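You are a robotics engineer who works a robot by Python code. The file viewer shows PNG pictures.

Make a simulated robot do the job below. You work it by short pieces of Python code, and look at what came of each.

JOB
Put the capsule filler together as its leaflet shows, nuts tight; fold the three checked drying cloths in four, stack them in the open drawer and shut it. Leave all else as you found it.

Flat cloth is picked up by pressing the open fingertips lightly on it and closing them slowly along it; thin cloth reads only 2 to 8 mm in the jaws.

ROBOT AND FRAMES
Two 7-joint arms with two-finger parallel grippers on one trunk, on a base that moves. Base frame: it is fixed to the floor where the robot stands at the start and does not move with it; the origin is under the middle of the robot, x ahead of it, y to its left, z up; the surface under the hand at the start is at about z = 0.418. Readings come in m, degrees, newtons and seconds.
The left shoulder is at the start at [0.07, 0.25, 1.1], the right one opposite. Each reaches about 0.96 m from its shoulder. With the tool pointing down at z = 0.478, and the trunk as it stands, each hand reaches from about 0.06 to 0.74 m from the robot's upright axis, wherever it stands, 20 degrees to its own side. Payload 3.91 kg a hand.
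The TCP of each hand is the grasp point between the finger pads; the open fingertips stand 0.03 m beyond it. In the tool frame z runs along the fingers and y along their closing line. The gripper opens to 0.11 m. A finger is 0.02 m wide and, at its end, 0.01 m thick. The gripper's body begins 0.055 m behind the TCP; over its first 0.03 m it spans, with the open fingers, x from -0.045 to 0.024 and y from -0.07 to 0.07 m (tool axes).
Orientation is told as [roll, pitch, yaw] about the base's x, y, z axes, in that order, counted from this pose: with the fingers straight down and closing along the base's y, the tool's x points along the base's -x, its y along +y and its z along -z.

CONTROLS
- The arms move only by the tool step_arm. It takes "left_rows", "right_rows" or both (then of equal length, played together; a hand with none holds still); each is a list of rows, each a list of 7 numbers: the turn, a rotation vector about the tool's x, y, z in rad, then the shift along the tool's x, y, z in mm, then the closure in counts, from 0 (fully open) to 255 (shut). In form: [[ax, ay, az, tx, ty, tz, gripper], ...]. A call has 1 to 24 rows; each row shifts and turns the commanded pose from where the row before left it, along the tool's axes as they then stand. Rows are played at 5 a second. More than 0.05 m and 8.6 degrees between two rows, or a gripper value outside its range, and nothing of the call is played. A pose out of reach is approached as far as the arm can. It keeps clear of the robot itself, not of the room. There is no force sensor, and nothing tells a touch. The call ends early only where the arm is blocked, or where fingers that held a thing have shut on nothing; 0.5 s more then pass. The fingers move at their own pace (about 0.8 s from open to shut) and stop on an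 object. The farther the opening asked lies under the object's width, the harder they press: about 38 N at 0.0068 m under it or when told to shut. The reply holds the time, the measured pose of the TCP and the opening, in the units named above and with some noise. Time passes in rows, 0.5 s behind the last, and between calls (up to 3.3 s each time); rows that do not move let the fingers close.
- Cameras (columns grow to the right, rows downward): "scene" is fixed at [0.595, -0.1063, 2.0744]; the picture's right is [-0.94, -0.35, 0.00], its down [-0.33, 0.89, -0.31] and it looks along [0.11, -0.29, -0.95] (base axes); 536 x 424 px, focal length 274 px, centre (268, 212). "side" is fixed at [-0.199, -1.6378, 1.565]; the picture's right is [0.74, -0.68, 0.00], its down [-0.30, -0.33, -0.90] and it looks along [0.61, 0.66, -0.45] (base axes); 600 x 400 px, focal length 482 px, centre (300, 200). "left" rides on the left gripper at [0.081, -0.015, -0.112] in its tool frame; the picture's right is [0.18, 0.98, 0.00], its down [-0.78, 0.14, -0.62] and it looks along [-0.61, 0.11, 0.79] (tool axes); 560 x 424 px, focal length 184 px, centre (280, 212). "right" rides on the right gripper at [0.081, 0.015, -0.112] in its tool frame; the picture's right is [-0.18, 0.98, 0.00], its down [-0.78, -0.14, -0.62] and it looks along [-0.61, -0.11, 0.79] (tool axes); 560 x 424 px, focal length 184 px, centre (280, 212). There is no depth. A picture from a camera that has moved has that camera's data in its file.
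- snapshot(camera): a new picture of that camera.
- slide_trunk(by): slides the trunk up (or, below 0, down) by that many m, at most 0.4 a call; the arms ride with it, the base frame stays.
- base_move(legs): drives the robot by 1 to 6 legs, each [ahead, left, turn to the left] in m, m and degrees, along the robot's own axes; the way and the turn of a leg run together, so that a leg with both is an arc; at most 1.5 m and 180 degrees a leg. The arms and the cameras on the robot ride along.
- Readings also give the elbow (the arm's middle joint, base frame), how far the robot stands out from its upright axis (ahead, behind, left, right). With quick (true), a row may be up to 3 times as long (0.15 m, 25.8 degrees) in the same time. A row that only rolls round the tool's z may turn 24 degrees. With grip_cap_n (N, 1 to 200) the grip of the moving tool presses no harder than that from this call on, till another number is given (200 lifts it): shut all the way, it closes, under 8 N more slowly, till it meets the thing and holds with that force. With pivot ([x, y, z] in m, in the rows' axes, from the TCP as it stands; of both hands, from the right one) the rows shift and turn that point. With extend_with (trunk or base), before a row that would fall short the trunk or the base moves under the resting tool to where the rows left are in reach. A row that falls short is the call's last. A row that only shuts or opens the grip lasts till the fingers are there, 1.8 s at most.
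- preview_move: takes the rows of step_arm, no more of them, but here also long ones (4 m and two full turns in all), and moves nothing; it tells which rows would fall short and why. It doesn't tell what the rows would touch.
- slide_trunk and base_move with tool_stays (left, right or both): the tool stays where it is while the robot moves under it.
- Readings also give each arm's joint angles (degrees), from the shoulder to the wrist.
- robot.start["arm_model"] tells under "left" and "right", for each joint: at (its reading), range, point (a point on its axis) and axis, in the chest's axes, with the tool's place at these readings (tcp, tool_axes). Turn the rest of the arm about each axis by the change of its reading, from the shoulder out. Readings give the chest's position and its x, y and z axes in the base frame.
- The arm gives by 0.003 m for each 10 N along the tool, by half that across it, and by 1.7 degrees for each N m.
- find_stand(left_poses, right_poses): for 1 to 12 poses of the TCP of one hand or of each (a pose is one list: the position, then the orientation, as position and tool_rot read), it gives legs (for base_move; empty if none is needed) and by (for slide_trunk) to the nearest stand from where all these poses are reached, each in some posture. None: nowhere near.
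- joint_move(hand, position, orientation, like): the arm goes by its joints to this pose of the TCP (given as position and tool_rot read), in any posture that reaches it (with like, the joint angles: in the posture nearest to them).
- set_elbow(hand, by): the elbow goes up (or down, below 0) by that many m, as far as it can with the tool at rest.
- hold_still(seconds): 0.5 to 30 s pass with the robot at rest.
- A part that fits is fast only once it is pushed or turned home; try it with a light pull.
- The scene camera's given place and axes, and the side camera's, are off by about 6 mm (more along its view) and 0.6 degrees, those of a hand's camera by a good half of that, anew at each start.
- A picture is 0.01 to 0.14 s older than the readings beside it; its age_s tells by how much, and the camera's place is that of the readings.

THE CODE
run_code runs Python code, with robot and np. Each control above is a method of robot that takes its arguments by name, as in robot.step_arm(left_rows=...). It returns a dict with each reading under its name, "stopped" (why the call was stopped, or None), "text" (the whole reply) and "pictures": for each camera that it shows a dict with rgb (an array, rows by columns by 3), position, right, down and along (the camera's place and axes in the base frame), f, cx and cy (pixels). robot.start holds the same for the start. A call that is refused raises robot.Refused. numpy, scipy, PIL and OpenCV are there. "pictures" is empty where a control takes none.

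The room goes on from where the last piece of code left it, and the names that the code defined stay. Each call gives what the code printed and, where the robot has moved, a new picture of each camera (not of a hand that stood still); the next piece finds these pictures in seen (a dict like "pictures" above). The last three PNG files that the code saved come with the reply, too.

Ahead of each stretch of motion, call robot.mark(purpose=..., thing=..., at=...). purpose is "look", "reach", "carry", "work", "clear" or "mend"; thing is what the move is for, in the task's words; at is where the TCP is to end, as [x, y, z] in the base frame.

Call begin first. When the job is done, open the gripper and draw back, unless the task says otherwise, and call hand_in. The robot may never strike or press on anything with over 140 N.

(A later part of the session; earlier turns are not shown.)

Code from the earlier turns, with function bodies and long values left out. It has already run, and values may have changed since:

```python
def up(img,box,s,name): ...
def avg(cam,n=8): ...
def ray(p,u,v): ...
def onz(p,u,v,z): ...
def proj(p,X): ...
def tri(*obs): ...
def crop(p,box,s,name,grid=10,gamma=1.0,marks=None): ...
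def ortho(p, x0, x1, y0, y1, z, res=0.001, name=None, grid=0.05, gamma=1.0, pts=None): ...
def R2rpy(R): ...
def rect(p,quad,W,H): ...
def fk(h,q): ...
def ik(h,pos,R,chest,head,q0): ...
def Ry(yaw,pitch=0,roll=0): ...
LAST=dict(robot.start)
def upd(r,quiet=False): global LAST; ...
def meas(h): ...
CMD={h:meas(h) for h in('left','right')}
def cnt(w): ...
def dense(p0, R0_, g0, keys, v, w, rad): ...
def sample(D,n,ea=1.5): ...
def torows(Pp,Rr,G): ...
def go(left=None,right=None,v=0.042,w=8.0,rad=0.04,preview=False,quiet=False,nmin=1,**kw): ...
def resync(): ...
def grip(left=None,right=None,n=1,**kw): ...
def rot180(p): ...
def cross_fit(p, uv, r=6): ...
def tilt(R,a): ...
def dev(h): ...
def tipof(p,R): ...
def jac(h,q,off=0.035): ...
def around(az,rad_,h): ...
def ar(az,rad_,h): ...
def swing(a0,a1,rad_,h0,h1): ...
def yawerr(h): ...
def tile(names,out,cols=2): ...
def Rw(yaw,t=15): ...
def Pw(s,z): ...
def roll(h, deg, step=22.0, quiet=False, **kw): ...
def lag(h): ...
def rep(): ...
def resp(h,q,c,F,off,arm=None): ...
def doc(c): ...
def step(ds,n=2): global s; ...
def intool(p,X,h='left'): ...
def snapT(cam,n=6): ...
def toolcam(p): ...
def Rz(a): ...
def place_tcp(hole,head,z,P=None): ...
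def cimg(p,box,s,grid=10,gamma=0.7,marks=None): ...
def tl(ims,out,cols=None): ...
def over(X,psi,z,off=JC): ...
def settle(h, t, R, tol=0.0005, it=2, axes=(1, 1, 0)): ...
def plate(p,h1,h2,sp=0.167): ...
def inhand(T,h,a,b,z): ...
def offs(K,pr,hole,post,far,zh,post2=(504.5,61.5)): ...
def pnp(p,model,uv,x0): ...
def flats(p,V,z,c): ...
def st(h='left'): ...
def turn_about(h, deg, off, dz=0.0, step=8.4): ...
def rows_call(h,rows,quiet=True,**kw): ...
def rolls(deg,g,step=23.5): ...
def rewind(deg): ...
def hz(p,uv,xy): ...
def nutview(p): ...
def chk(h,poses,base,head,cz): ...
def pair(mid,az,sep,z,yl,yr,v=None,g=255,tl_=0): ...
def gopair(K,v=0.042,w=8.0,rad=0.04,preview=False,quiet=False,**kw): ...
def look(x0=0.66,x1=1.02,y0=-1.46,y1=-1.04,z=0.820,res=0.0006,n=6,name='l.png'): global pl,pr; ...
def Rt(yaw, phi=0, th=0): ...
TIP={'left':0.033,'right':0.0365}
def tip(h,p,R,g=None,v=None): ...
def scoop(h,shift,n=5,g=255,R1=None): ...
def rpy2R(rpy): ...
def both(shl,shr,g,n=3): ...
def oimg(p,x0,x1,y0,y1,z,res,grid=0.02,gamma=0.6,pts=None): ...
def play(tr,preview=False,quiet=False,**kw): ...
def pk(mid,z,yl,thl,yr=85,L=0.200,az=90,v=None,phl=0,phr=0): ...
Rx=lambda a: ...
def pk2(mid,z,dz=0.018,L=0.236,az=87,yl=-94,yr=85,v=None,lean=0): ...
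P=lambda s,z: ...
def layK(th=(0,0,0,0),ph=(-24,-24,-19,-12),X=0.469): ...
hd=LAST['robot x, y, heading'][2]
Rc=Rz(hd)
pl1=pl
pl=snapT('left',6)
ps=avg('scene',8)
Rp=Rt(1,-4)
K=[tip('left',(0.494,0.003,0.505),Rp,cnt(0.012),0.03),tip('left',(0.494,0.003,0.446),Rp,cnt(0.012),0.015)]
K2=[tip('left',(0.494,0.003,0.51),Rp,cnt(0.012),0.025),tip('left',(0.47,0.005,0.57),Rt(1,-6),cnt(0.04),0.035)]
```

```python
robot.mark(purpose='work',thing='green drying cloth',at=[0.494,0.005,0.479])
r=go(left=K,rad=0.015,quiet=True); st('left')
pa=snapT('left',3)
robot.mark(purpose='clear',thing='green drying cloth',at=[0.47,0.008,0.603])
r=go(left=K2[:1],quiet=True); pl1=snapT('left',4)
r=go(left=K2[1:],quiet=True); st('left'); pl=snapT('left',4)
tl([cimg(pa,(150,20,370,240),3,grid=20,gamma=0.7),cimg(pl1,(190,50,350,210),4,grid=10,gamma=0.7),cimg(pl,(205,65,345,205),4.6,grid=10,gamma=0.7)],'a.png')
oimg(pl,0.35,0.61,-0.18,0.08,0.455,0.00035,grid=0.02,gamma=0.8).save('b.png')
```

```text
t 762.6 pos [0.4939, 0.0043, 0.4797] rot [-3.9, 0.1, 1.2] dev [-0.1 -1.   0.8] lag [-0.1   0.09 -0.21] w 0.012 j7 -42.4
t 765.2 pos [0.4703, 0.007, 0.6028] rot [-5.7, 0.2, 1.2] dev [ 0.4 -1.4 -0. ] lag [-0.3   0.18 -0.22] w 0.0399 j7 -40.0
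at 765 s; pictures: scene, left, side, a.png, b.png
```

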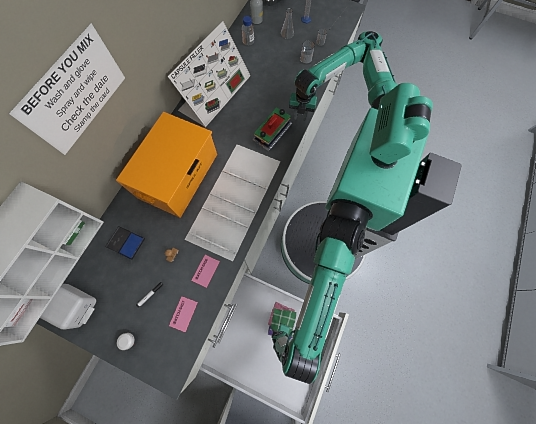

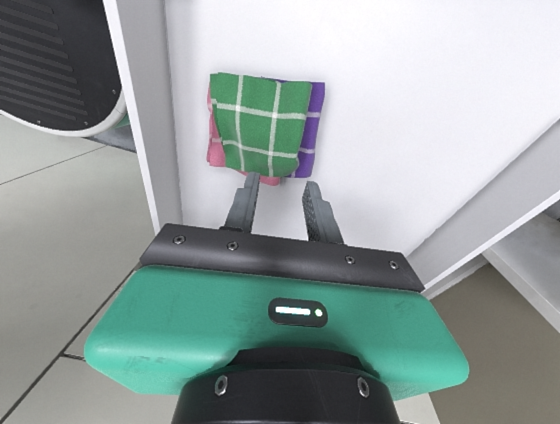

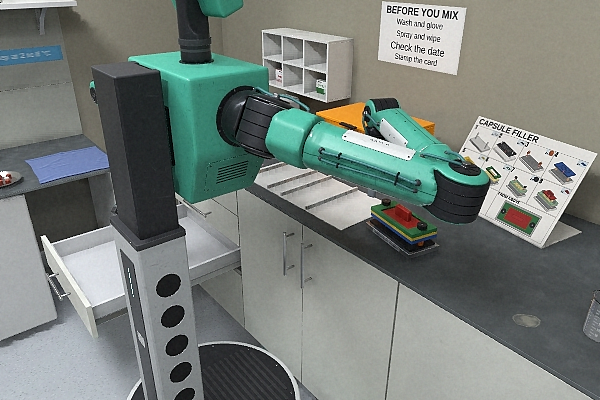

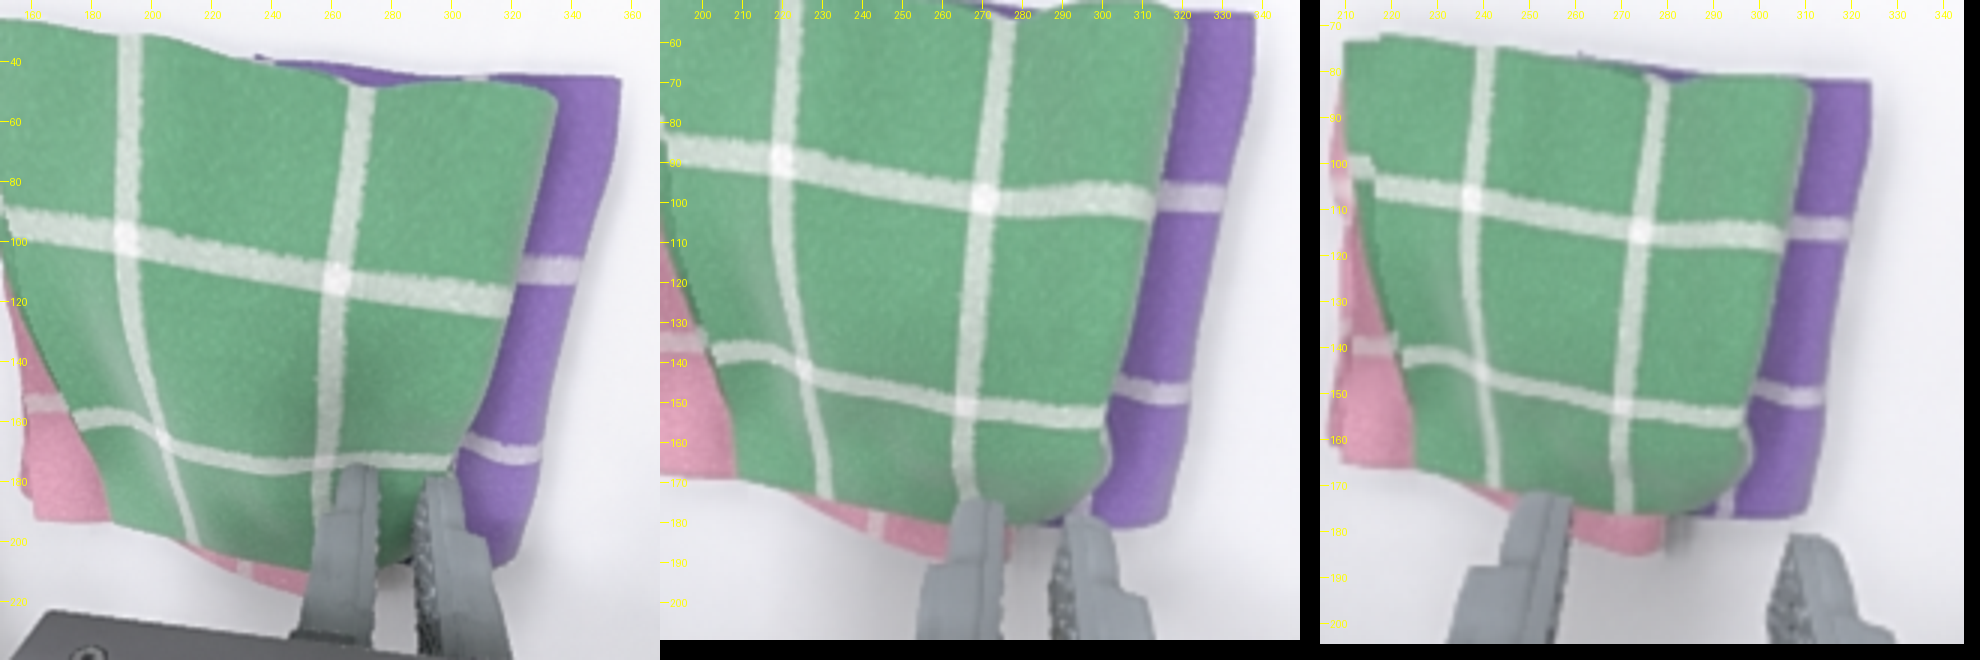

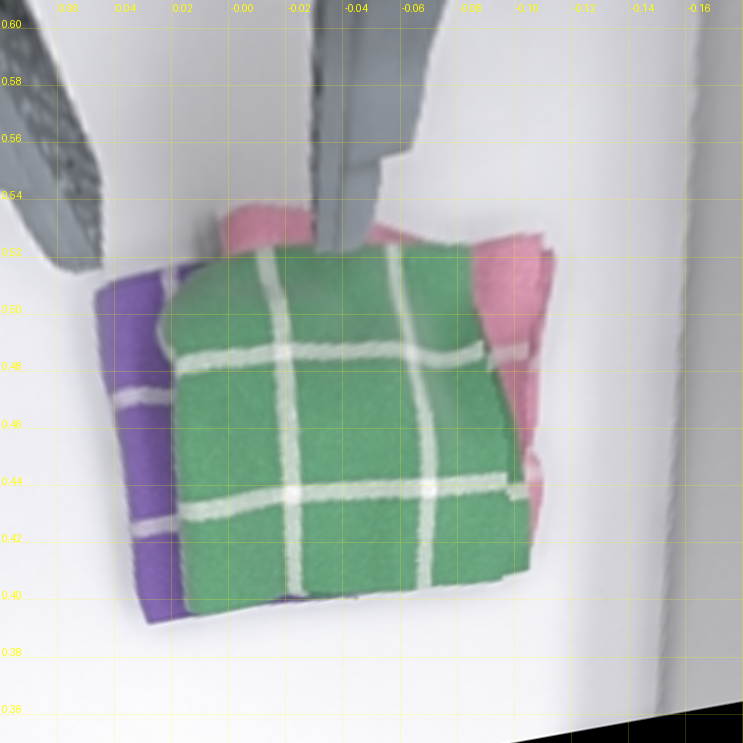

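```python
for nm,a,b in [('x1',(270.5,99.5),(274,115)),('spine far',(300,154),(296,155.5)),('x3',(225.5,142),(239.5,145.5)),('x4',(265.5,151),(270,152.5))]:
    print(nm,tri((pl1,*a),(pl,*b)))
HD=-3.6; fw=np.array([np.cos(np.radians(HD)),np.sin(np.radians(HD)),0])
F0=np.array([0.160,-0.09,0.478])
def pt(s,z,lean,g=255,v=None): return tip('left',F0+fw*s+[0,0,z-F0[2]],Rt(HD,0,-lean),g,v)
KA=[tip('left',(0.28,-0.05,0.60),Rt(-2,-2,-12),cnt(0.01)),pt(-0.045,0.575,22)]
KB=[pt(-0.035,0.478,24),pt(0.0,0.478,26),pt(0.3,0.478,48),pt(0.60,0.478,60)]
go(left=KA,preview=True,rad=0.05); go(left=KA+KB,preview=True,rad=0.03,v=0.05)
ps=avg('scene',8); pd=avg('side',8)
tl([cimg(ps,(290,290,370,424),6,gamma=0.8),cimg(pd,(30,200,150,350),5.4,gamma=0.8)],'a.png')
```

```text
x1 (array([ 0.4379, -0.0224,  0.4524]), [0.0002, 0.0002])
spine far (array([0.4786, 0.0176, 0.4644]), [0.0001, 0.0001])
x3 (array([ 0.4921, -0.0679,  0.4406]), [0.0, 0.0])
x4 (array([ 0.4857, -0.0191,  0.4576]), [0.0002, 0.0002])
11 rows: left hand would fall short: row 4, 5, 6, 7, 8, 9, 10, 11 (row 4: joint 1, 5 at its end (1 is at the shoulder); short by 0.04 m and 3.0 degrees; another posture of the arm reaches the last pose; with extend_with the robot looks for a place from which the rows are in reach)
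24 rows: every row is in reach
at 765 s; pictures: scene, side, a.png
```

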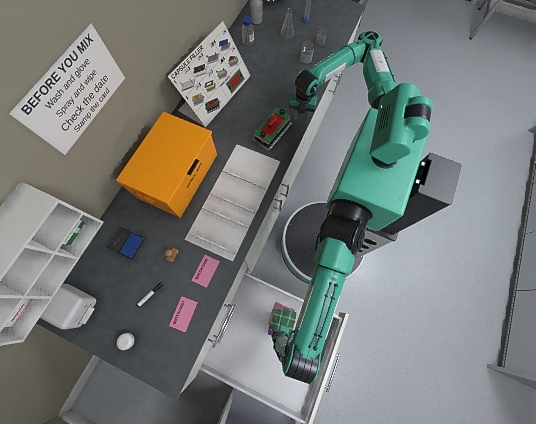

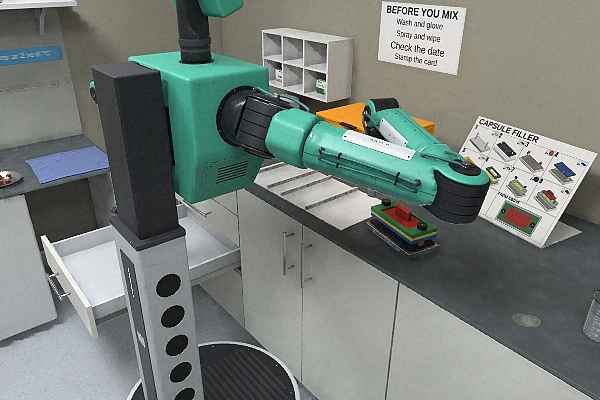

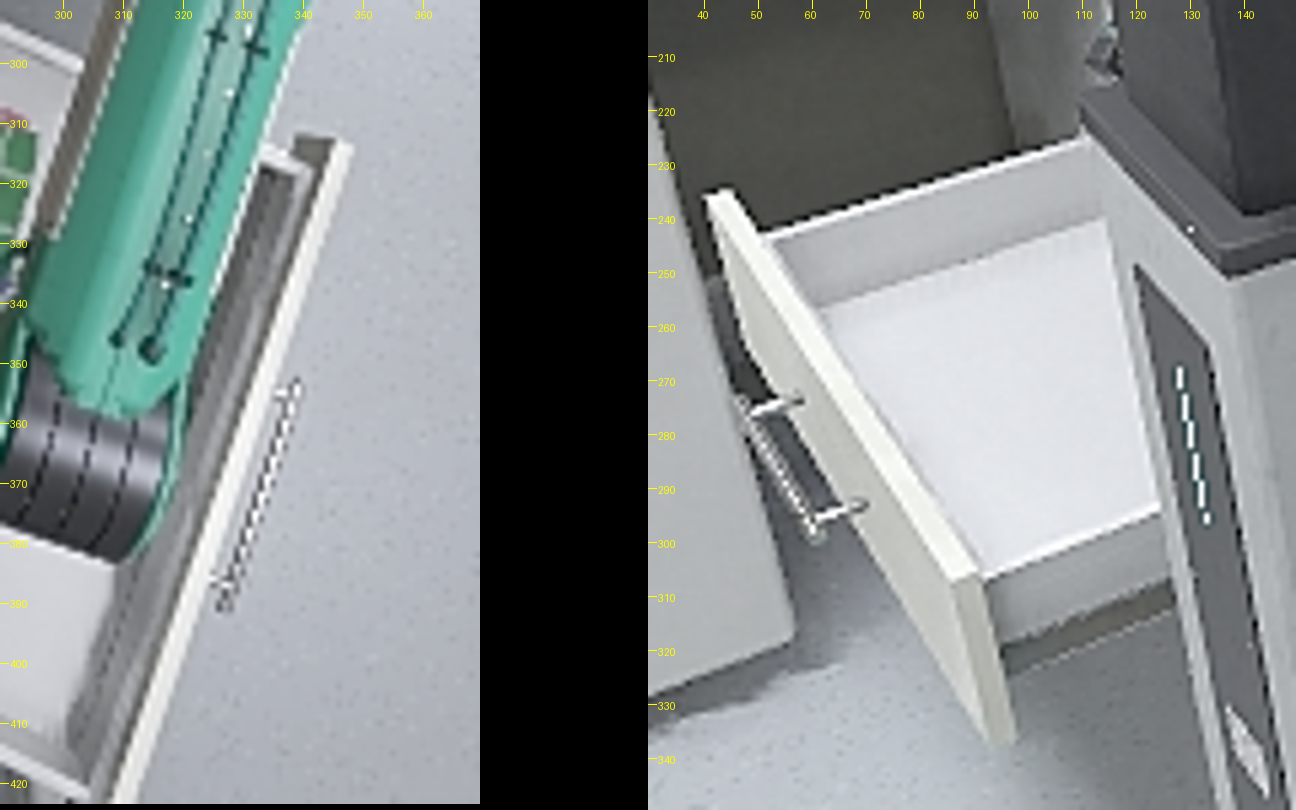

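```python
print('panel outer top', tri((ps,348,314.5),(pd,85,307)), tri((ps,345,313),(pd,90,305)), 'handle',tri((ps,339,353.5),(pd,61,299)),tri((ps,326.5,391),(pd,47,274)))
qn=np.array(LAST['left_joint angles']); ch=np.array(LAST['chest position']); print(qn,ch)
path=[pt(-0.05,0.585,22),pt(-0.035,0.478,24),pt(0.1,0.478,34),pt(0.2,0.478,42),pt(0.3,0.478,48),pt(0.4,0.478,53),pt(0.5,0.478,57),pt(0.61,0.478,60)]
for seed in ([-30,60,-95,60,10,20,86],[-40,55,-70,60,-20,20,100],[-50,50,-60,60,160,-20,-70],[-20,50,-110,60,40,20,60]):
    q=np.array(seed,float); print(seed)
    for i,k in enumerate(path):
        q,e,el=ik('left',k[0],k[1],ch,hd,q); print('     ',q.round(0),round(e,1),el.round(2))
        if i==0:
            D=np.array([Rc@(lambda f:f[0]+f[1][:,2]*0.033)(fk('left',qn+(q-qn)*t))+ch for t in np.linspace(0,1,7)]); print(D.round(2).tolist())
```

```text
panel outer top (array([ 0.1571, -0.1844,  0.5046]), [0.0096, 0.0096]) (array([ 0.174 , -0.1859,  0.505 ]), [0.01, 0.01]) handle (array([0.1319, 0.0201, 0.4337]), [0.0091, 0.0091]) (array([0.1456, 0.2118, 0.4398]), [0.0103, 0.0103])
[-27.1  78.7 -57.2  81.2 129.2  -6.8 -40. ] [ 0.3595 -0.6215  1.2508]
[-30, 60, -95, 60, 10, 20, 86]
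      [-64.  47. -48.  60.  67.  50.  -6.] 0.0 [ 0.21 -0.08  1.11]
[[0.47, 0.0, 0.57], [0.42, 0.01, 0.54], [0.36, 0.01, 0.53], [0.3, 0.0, 0.52], [0.24, -0.02, 0.53], [0.17, -0.05, 0.55], [0.11, -0.09, 0.58]]
      [-44.  31. -58.  25.  56.  55.  11.] 0.0 [ 0.22 -0.17  0.99]
      [-44.  40. -51.  46.  61.  51.   1.] 0.0 [ 0.25 -0.12  1.01]
      [-40.  42. -48.  52.  61.  50.  -1.] 0.0 [ 0.27 -0.11  1.01]
      [-35.  44. -46.  56.  62.  48.  -3.] 0.0 [ 0.3 -0.1  1. ]
      [-28.  44. -45.  56.  61.  44.  -3.] 0.0 [ 0.33 -0.1   0.98]
      [-19.  42. -45.  54.  60.  41.  -2.] 0.0 [ 0.38 -0.11  0.96]
      [ -6.  39. -48.  46.  57.  37.   3.] 0.0 [ 0.44 -0.13  0.93]
[-40, 55, -70, 60, -20, 20, 100]
      [-64.  47. -48.  60.  67.  50.  -6.] 0.0 [ 0.21 -0.08  1.11]
[[0.47, 0.0, 0.57], [0.42, 0.01, 0.54], [0.36, 0.01, 0.53], [0.3, 0.0, 0.52], [0.24, -0.02, 0.53], [0.17, -0.05, 0.55], [0.11, -0.09, 0.58]]
      [-44.  31. -58.  25.  56.  55.  11.] 0.0 [ 0.22 -0.17  0.99]
      [-44.  40. -51.  46.  61.  51.   1.] 0.0 [ 0.25 -0.12  1.01]
      [-40.  42. -48.  52.  61.  50.  -1.] 0.0 [ 0.27 -0.11  1.01]
      [-35.  44. -46.  56.  62.  48.  -3.] 0.0 [ 0.3 -0.1  1. ]
      [-28.  44. -45.  56.  61.  44.  -3.] 0.0 [ 0.33 -0.1   0.98]
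      [-19.  42. -45.  54.  60.  41.  -2.] 0.0 [ 0.38 -0.11  0.96]
      [ -6.  39. -48.  46.  57.  37.   3.] 0.0 [ 0.44 -0.13  0.93]
[-50, 50, -60, 60, 160, -20, -70]
      [ -64.    2.   48.   60.  110.  -52. -123.] 0.0 [ 0.09 -0.33  1.06]
[[0.47, 0.0, 0.57], [0.5, -0.08, 0.53], [0.51, -0.12, 0.5], [0.48, -0.13, 0.5], [0.41, -0.1, 0.5], [0.28, -0.08, 0.53], [0.11, -0.09, 0.58]]
      [ -45.   11.   51.   25.  113.  -57. -143.] 0.0 [ 0.18 -0.27  0.97]
      [ -45.    6.   48.   46.  113.  -53. -131.] 0.0 [ 0.18 -0.31  0.96]
      [ -41.    5.   47.   52.  113.  -52. -128.] 0.0 [ 0.2  -0.31  0.94]
      [ -35.    4.   45.   56.  113.  -50. -125.] 0.0 [ 0.23 -0.32  0.92]
      [ -29.    5.   42.   56.  112.  -47. -124.] 0.0 [ 0.27 -0.32  0.89]
      [ -20.    7.   40.   54.  111.  -44. -123.] 0.0 [ 0.33 -0.31  0.87]
      [  -9.    9.   38.   46.  110.  -41. -124.] 0.0 [ 0.4  -0.3   0.86]
[-20, 50, -110, 60, 40, 20, 60]
      [-48.  51. -81.  60.  89.  62.  -9.] 0.0 [ 0.27 -0.06  1.07]
[[0.47, 0.0, 0.57], [0.4, 0.02, 0.55], [0.33, 0.03, 0.53], [0.27, 0.02, 0.53], [0.21, -0.0, 0.54], [0.16, -0.04, 0.56], [0.11, -0.09, 0.58]]
      [-38.  33. -86.  25.  82.  60.   9.] 0.0 [ 0.24 -0.16  0.98]
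      [-33.  44. -81.  46.  85.  60.  -2.] 0.0 [ 0.3  -0.11  1.  ]
      [-28.  47. -78.  52.  85.  60.  -5.] 0.0 [ 0.33 -0.09  0.99]
      [-22.  49. -76.  56.  85.  58.  -7.] 0.0 [ 0.36 -0.08  0.99]
      [-15.  49. -74.  56.  84.  55.  -8.] 0.0 [ 0.4  -0.08  0.98]
      [ -7.  47. -73.  54.  83.  50.  -6.] 0.0 [ 0.43 -0.1   0.97]
      [  3.  43. -74.  46.  80.  45.  -2.] 0.0 [ 0.48 -0.12  0.95]
at 765 s; pictures: none, as the robot has not moved
```

```python
F0=np.array([0.160,-0.10,0.478])
for nm,k1 in [('a',tip('left',(0.42,-0.01,0.59),Rt(-2,-6,-16),cnt(0.02))),('b',tip('left',(0.42,-0.01,0.59),Rt(-2,-14,-16),cnt(0.02))),('c',tip('left',(0.40,-0.02,0.59),Rt(-2,-10,-20),cnt(0.02))),('d',tip('left',(0.44,0.0,0.59),Rt(-2,0,-16),cnt(0.02)))]:
    KA=[k1,tip('left',(0.25,-0.07,0.60),Rt(-3,-3,-22),255),pt(-0.05,0.575,22)]
    print(nm); go(left=KA+[pt(-0.04,0.48,23)],preview=True,rad=0.05)
```

```text
a
14 rows: every row is in reach
b
14 rows: left hand would fall short: row 4, 5, 6, 7, 8, 9, 10 (row 4: joint 1, 5 at its end (1 is at the shoulder); short by 0.038 m and 3.0 degrees; another posture of the arm reaches the last pose; with extend_with the robot looks for a place from which the rows are in reach)
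c
14 rows: every row is in reach
d
14 rows: every row is in reach
at 765 s; pictures: scene, side
```

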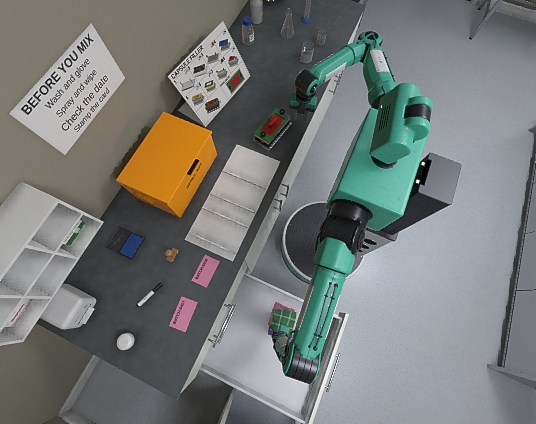

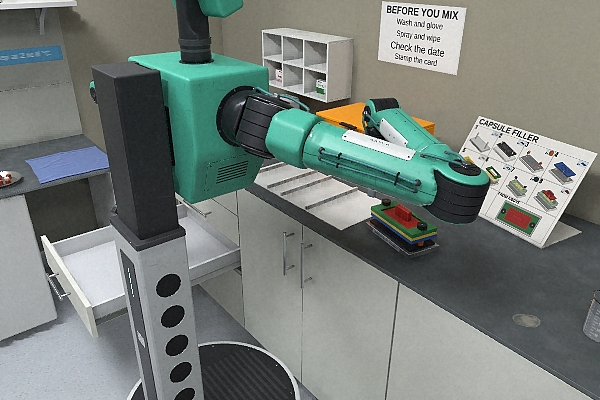

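```python
KA=[tip('left',(0.44,0.0,0.59),Rt(-2,0,-16),cnt(0.02)),tip('left',(0.25,-0.07,0.60),Rt(-3,-3,-22),255),pt(-0.05,0.575,22)]
robot.mark(purpose='reach',thing='drawer',at=pt(-0.01,0.48,24)[0].round(3).tolist())
r=go(left=KA,rad=0.05,quiet=True); st('left'); print(LAST['left_joint angles'],LAST['chest position'])
pl1=snapT('left',4)
cimg(pl1,(100,60,460,260),4,grid=20,gamma=1.0).save('a.png')
```

```text
t 771.5 pos [0.0971, -0.0964, 0.6055] rot [0.1, -21.9, -3.8] dev [-0.7 -0.3 -0.1] lag [-0.03  0.1   0.19] w 0.0 j7 -122.3
[-55.6, -3.4, 64.3, 58.8, 92.7, -61.0, -122.3] [0.3572, -0.6227, 1.2514]
at 772 s; pictures: scene, left, side, a.png
```

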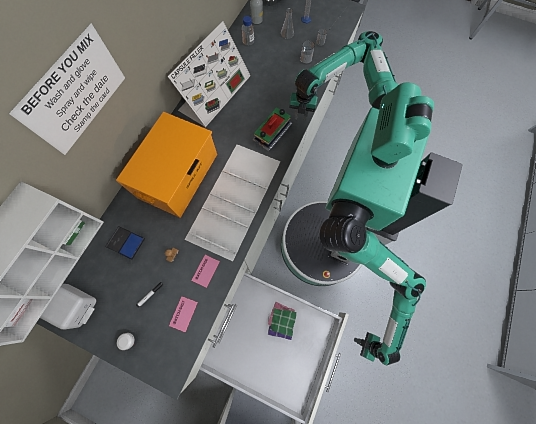

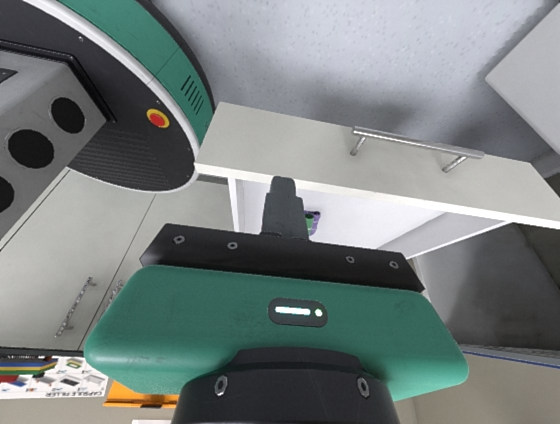

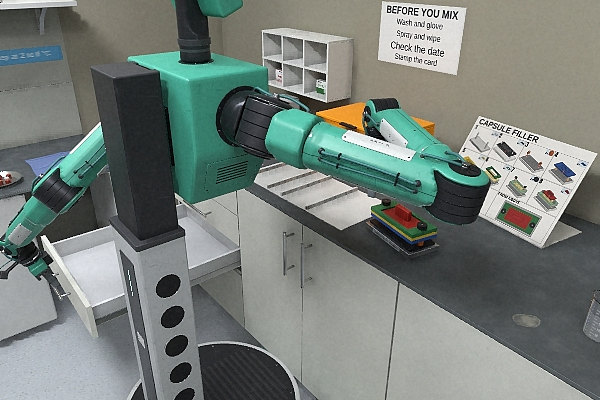

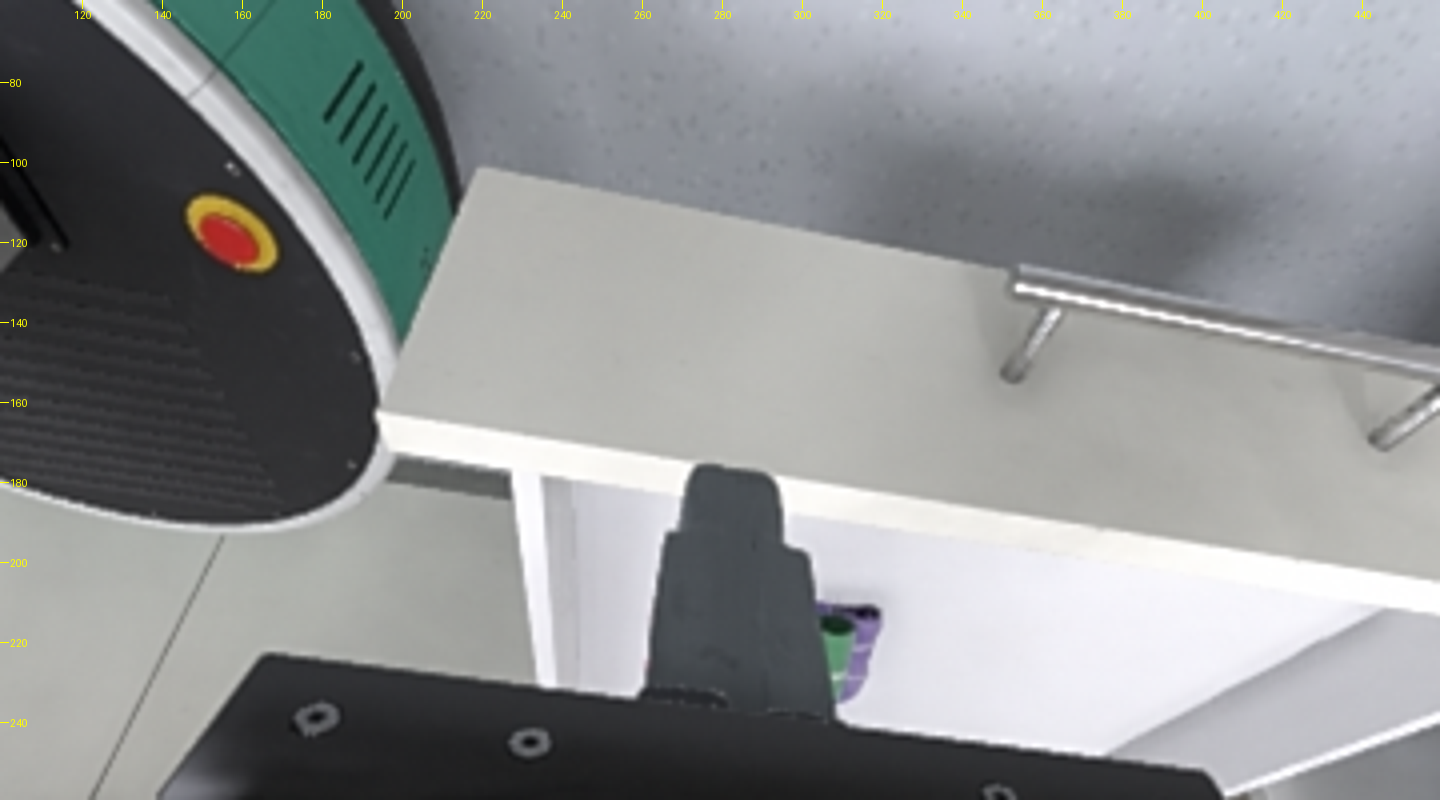

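```python
for z in (0.505,0.517):
    A_=onz(pl1,193,162,z); B_=onz(pl1,458,204.5,z); print(z,A_.round(3),B_.round(3),np.degrees(np.arctan2(*(B_-A_)[[1,0]]))-90, 'inner',onz(pl1,197,172,z).round(3))
pd=avg('side',6); ps=avg('scene',6)
print(tri((pl1,193,162),(pd,85,307)),tri((pl1,193,162),(ps,348,314.5)),tri((pl1,219,101),(pd,93,338)))
go(left=[pt(-0.035,0.478,24),pt(0.0,0.478,26),pt(0.25,0.478,45)],preview=True,rad=0.02,v=0.03)
go(left=[pt(-0.035,0.478,24),pt(0.0,0.478,26),pt(0.25,0.478,45),pt(0.62,0.478,60)],preview=True,rad=0.02,v=0.04)
```

```text
0.505 [ 0.171 -0.213  0.505] [0.194 0.188 0.505] -3.3742397570688354 inner [ 0.19  -0.214  0.505]
0.517 [ 0.158 -0.206  0.517] [0.18  0.168 0.517] -3.3742397570688354 inner [ 0.176 -0.206  0.517]
(array([ 0.1456, -0.2011,  0.5241]), [0.003, 0.003]) (array([ 0.1641, -0.1974,  0.5132]), [0.0108, 0.0108]) (array([ 0.1473, -0.2025,  0.3889]), [0.0039, 0.0039])
14 rows: every row is in reach
20 rows: every row is in reach
at 772 s; pictures: scene, side
```

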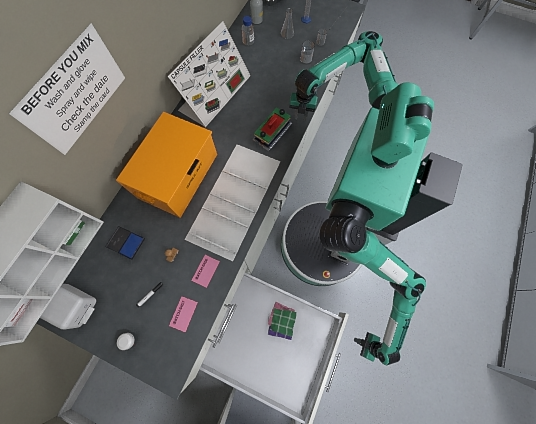

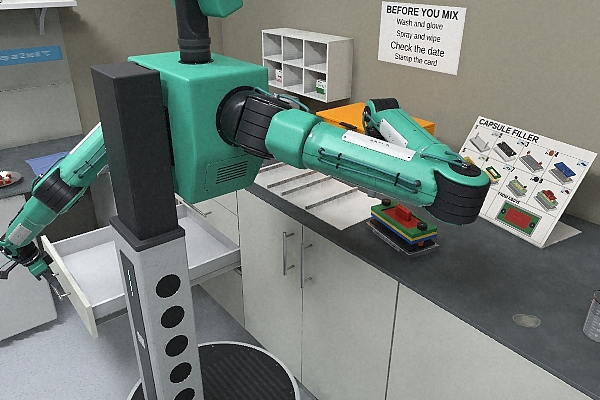

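```python
HD=-3.4; fw=np.array([np.cos(np.radians(HD)),np.sin(np.radians(HD)),0])
robot.mark(purpose='work',thing='drawer',at=pt(0.61,0.478,60)[0].round(3).tolist())
r=go(left=[pt(-0.035,0.478,24,v=0.03),pt(0.005,0.478,26,v=0.012),pt(0.25,0.478,45,v=0.022)],rad=0.02,quiet=True); st('left'); print(LAST['left_joint angles'],LAST['left_elbow'])
pl1=snapT('left',3); ps=avg('scene',4)
cimg(ps,(190,260,350,424),5,gamma=0.9).save('a.png')
```

```text
t 775.8 pos [0.3861, -0.1138, 0.5008] rot [-0.3, -44.8, -3.5] dev [-0.2 -0.4 -0.5] lag [0.37 0.2  0.07] w 0.0 j7 -124.0
[-32.1, -1.4, 61.5, 55.3, 95.4, -59.1, -124.0] [0.2401, -0.356, 0.9069]
at 776 s; pictures: scene, left, side, a.png
```

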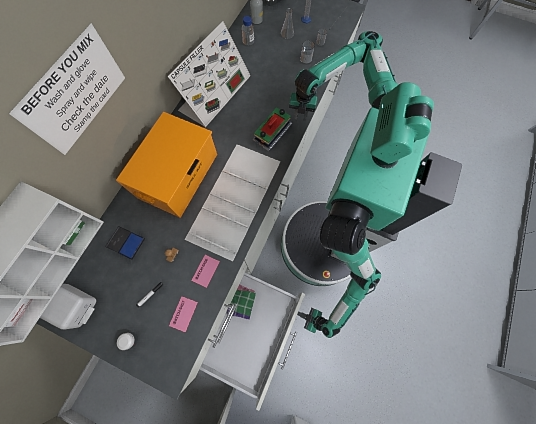

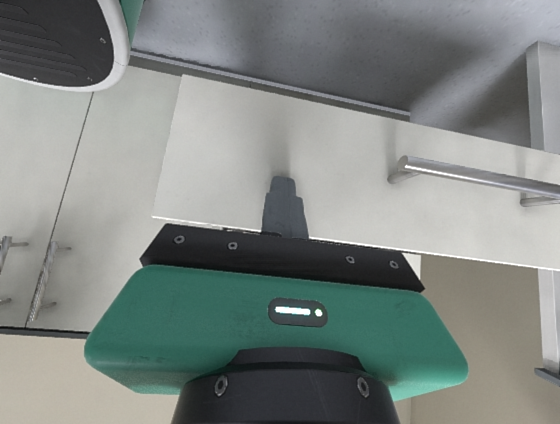

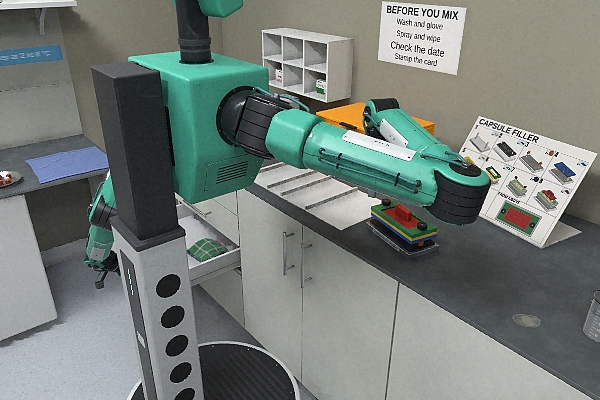

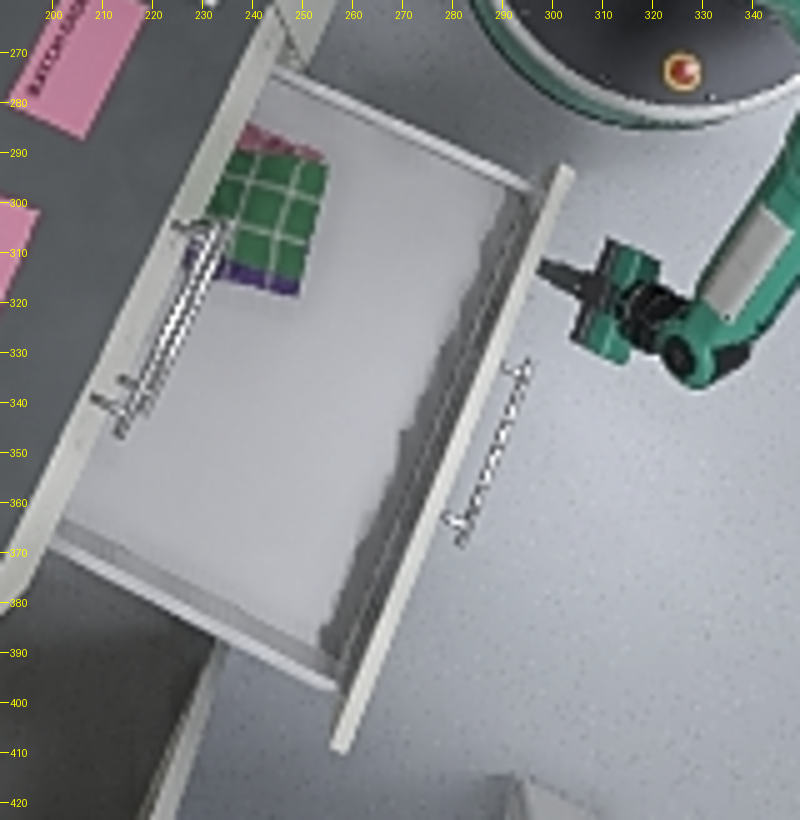

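```python
K=[pt(0.47,0.478,56,v=0.024),pt(0.55,0.478,60,v=0.014)]
r=go(left=K,rad=0.02,quiet=True); st('left'); print(LAST['left_joint angles'],LAST['left_elbow'])
pl=snapT('left',4); ps=avg('scene',6); pd=avg('side',6)
tl([cimg(ps,(180,250,290,400),5,gamma=0.9),cimg(pd,(165,170,285,320),5,gamma=0.9)],'a.png')
cimg(pl,(0,0,560,260),3,grid=20,gamma=1.2).save('b.png')
```

```text
t 779.4 pos [0.6802, -0.132, 0.4938] rot [0.3, -59.6, -3.9] dev [-0.3 -1.1 -0.7] lag [0.13 0.4  0.25] w 0.0 j7 -122.8
[-9.5, 1.5, 56.2, 50.7, 93.8, -51.4, -122.8] [0.391, -0.3471, 0.8561]
at 779 s; pictures: scene, left, side, a.png, b.png
```

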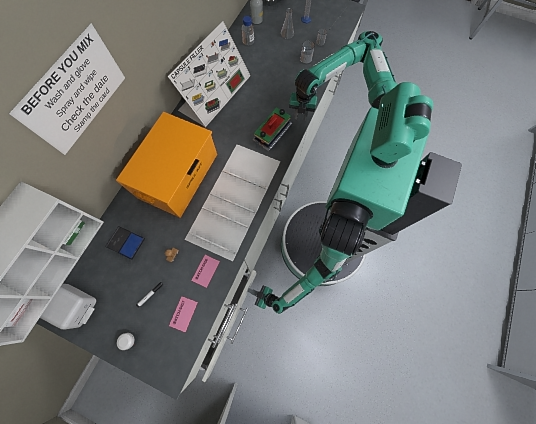

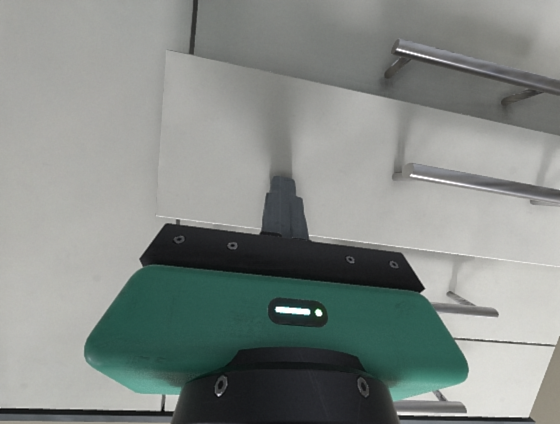

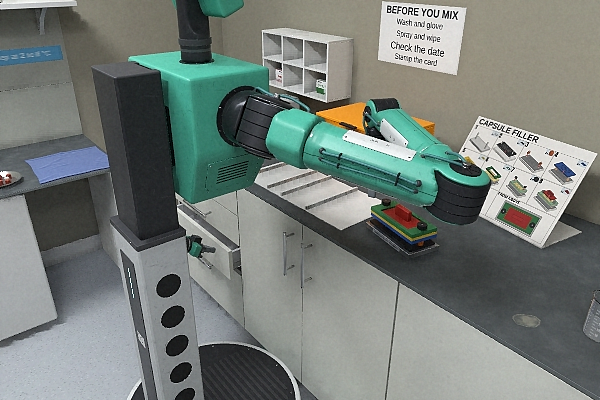

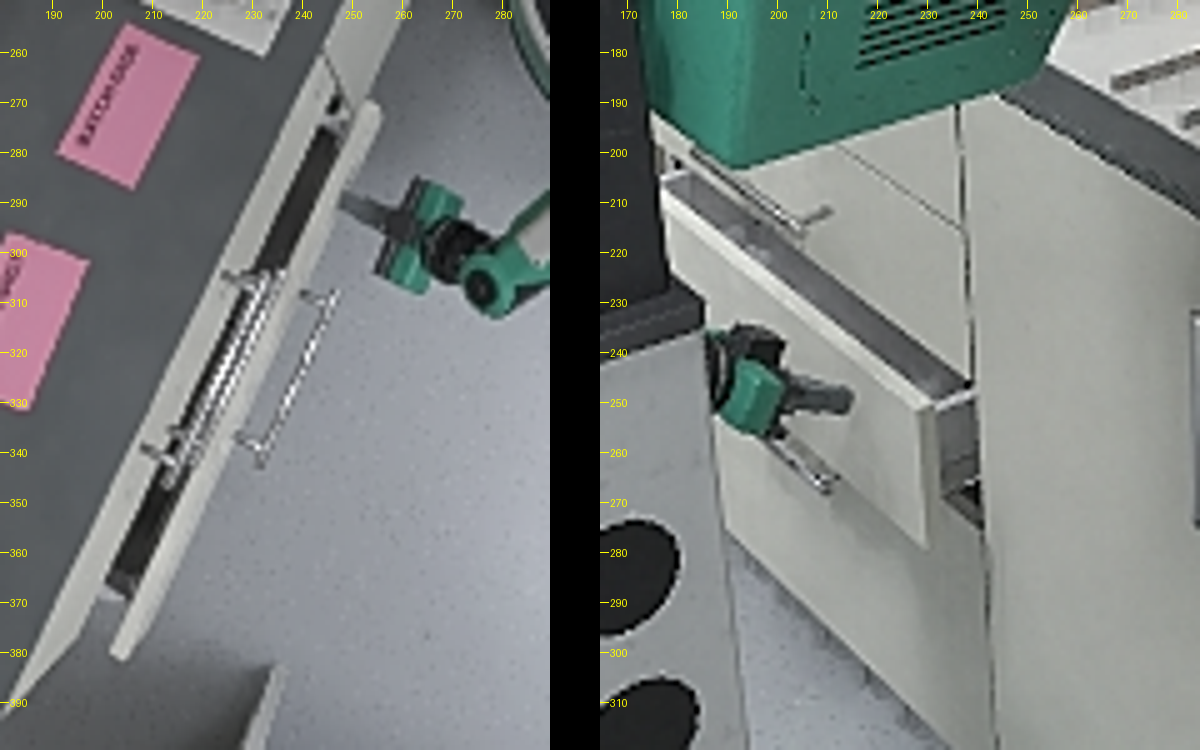

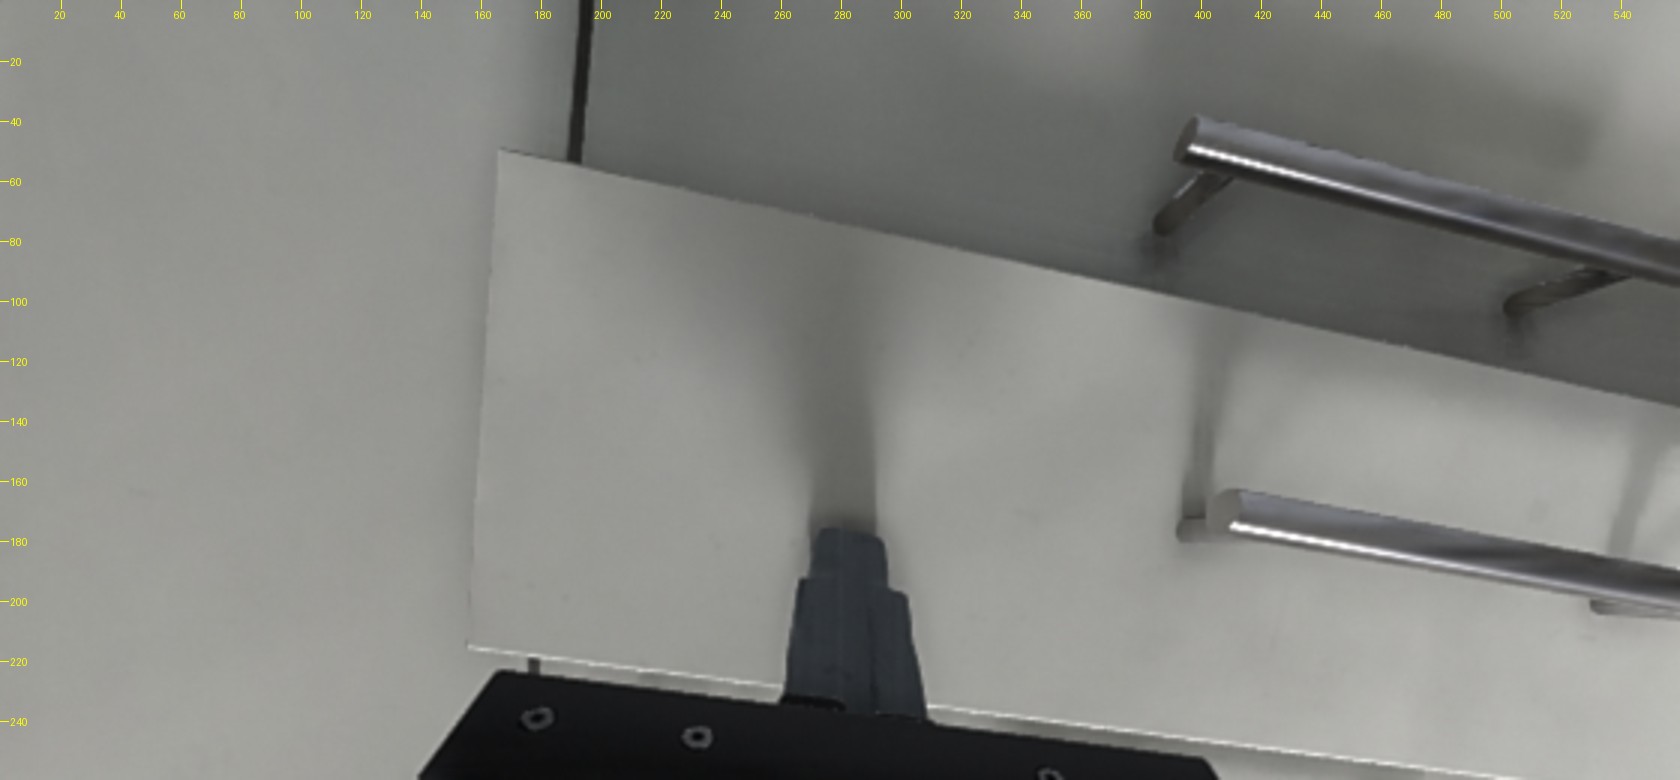

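```python
lt=np.array([-fw[1],fw[0],0]); p0,R0_=meas('left'); tp=p0+R0_[:,2]*TIP['left']; Dp=(tp-F0)@fw+0.004
def hit(p,u,v,nrm,val):
    o,d=ray(p,u,v); t=(val-(o-F0)@nrm)/(d@nrm); return o+d*t
for a,b in [((165.5,50),(189,53)),((155.5,215),(175.5,221))]:
    A_=hit(pl,*a,fw,Dp); Y=(A_-F0)@lt; 
    print(A_.round(3),[round(float((hit(pl,*b,lt,Y-dy)-F0)@fw-Dp),4) for dy in (0.002,0.004)])
print(Dp)
A_=hit(pd,228.5,252,fw,Dp); print(A_.round(3),(hit(pd,238.5,246,lt,(A_-F0)@lt)-F0)@fw-Dp)
```

```text
[ 0.706 -0.24   0.387] [0.0453, 0.0499]
[ 0.706 -0.238  0.521] [0.0441, 0.0487]
0.5536451474242163
[ 0.707 -0.228  0.508] 0.04836678311633613
at 779 s; pictures: none, as the robot has not moved
```

```python
r=go(left=[pt(0.585,0.478,60,v=0.012),pt(0.602,0.478,60,v=0.006)],rad=0.005,quiet=True); st('left')
pl=snapT('left',4); pd=avg('side',6)
tl([cimg(pl,(120,0,420,240),3.2,grid=20,gamma=1.2),cimg(pd,(165,170,285,320),5,gamma=0.9)],'a.png')
```

```text
t 781.4 pos [0.7328, -0.1344, 0.494] rot [0.4, -59.6, -3.8] dev [ 0.4 -0.4 -0.5] lag [-0.05  0.4   0.2 ] w 0.0 j7 -121.4
at 781 s; pictures: scene, left, side, a.png
```

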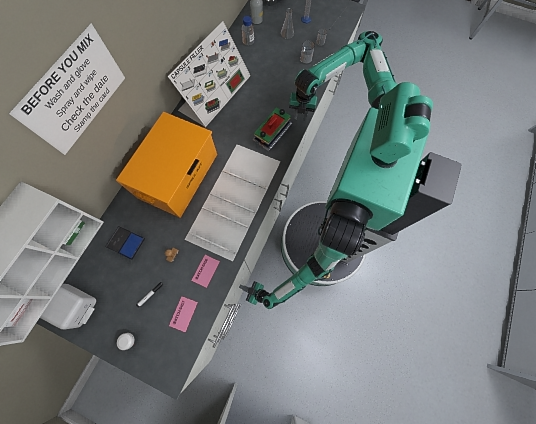

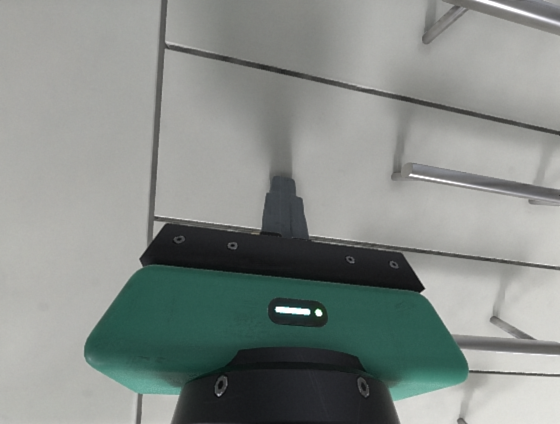

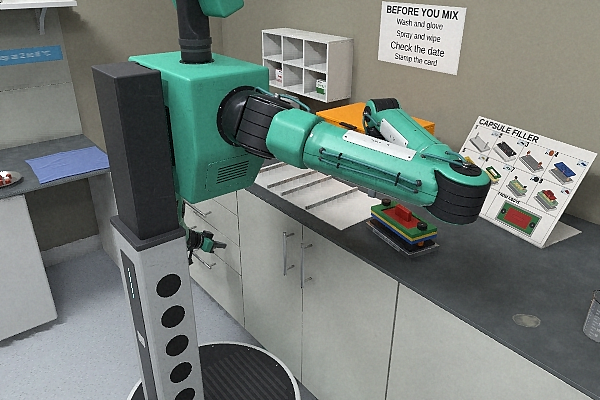

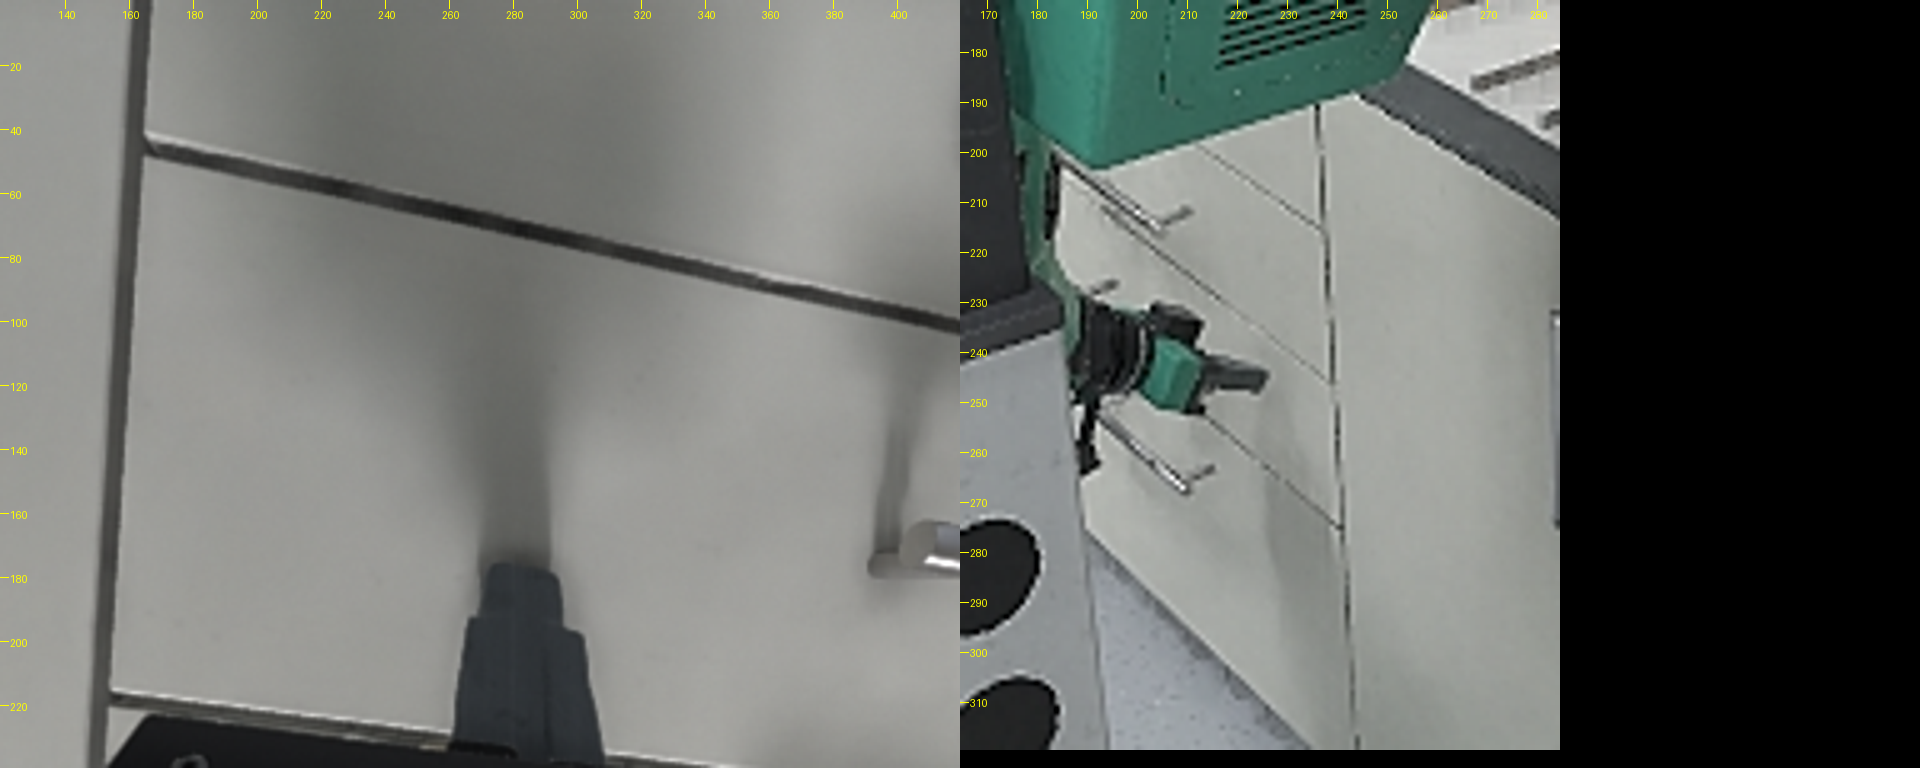

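```python
r=go(left=[pt(0.606,0.478,60,v=0.004)],quiet=True); st('left')
pl=snapT('left',4); cimg(pl,(120,0,420,240),3.2,grid=20,gamma=1.2).save('a.png')
KL=[pt(0.53,0.49,55,cnt(0.03),0.03),tip('left',(0.52,-0.16,0.66),Rt(HD,0,-25),0,0.042)]
p_,R_=CMD['right']
KR=[((0.60,-1.10,1.02),Ry(85),0,0.03)]
go(left=KL,right=KR,rad=0.05,preview=True)
```

```text
t 782.2 pos [0.7328, -0.1345, 0.4937] rot [0.3, -59.6, -3.8] dev [-3.6 -0.3 -0.8] lag [0.05 0.4  0.2 ] w 0.0 j7 -121.5
10 rows: every row is in reach
at 782 s; pictures: scene, side, a.png
```

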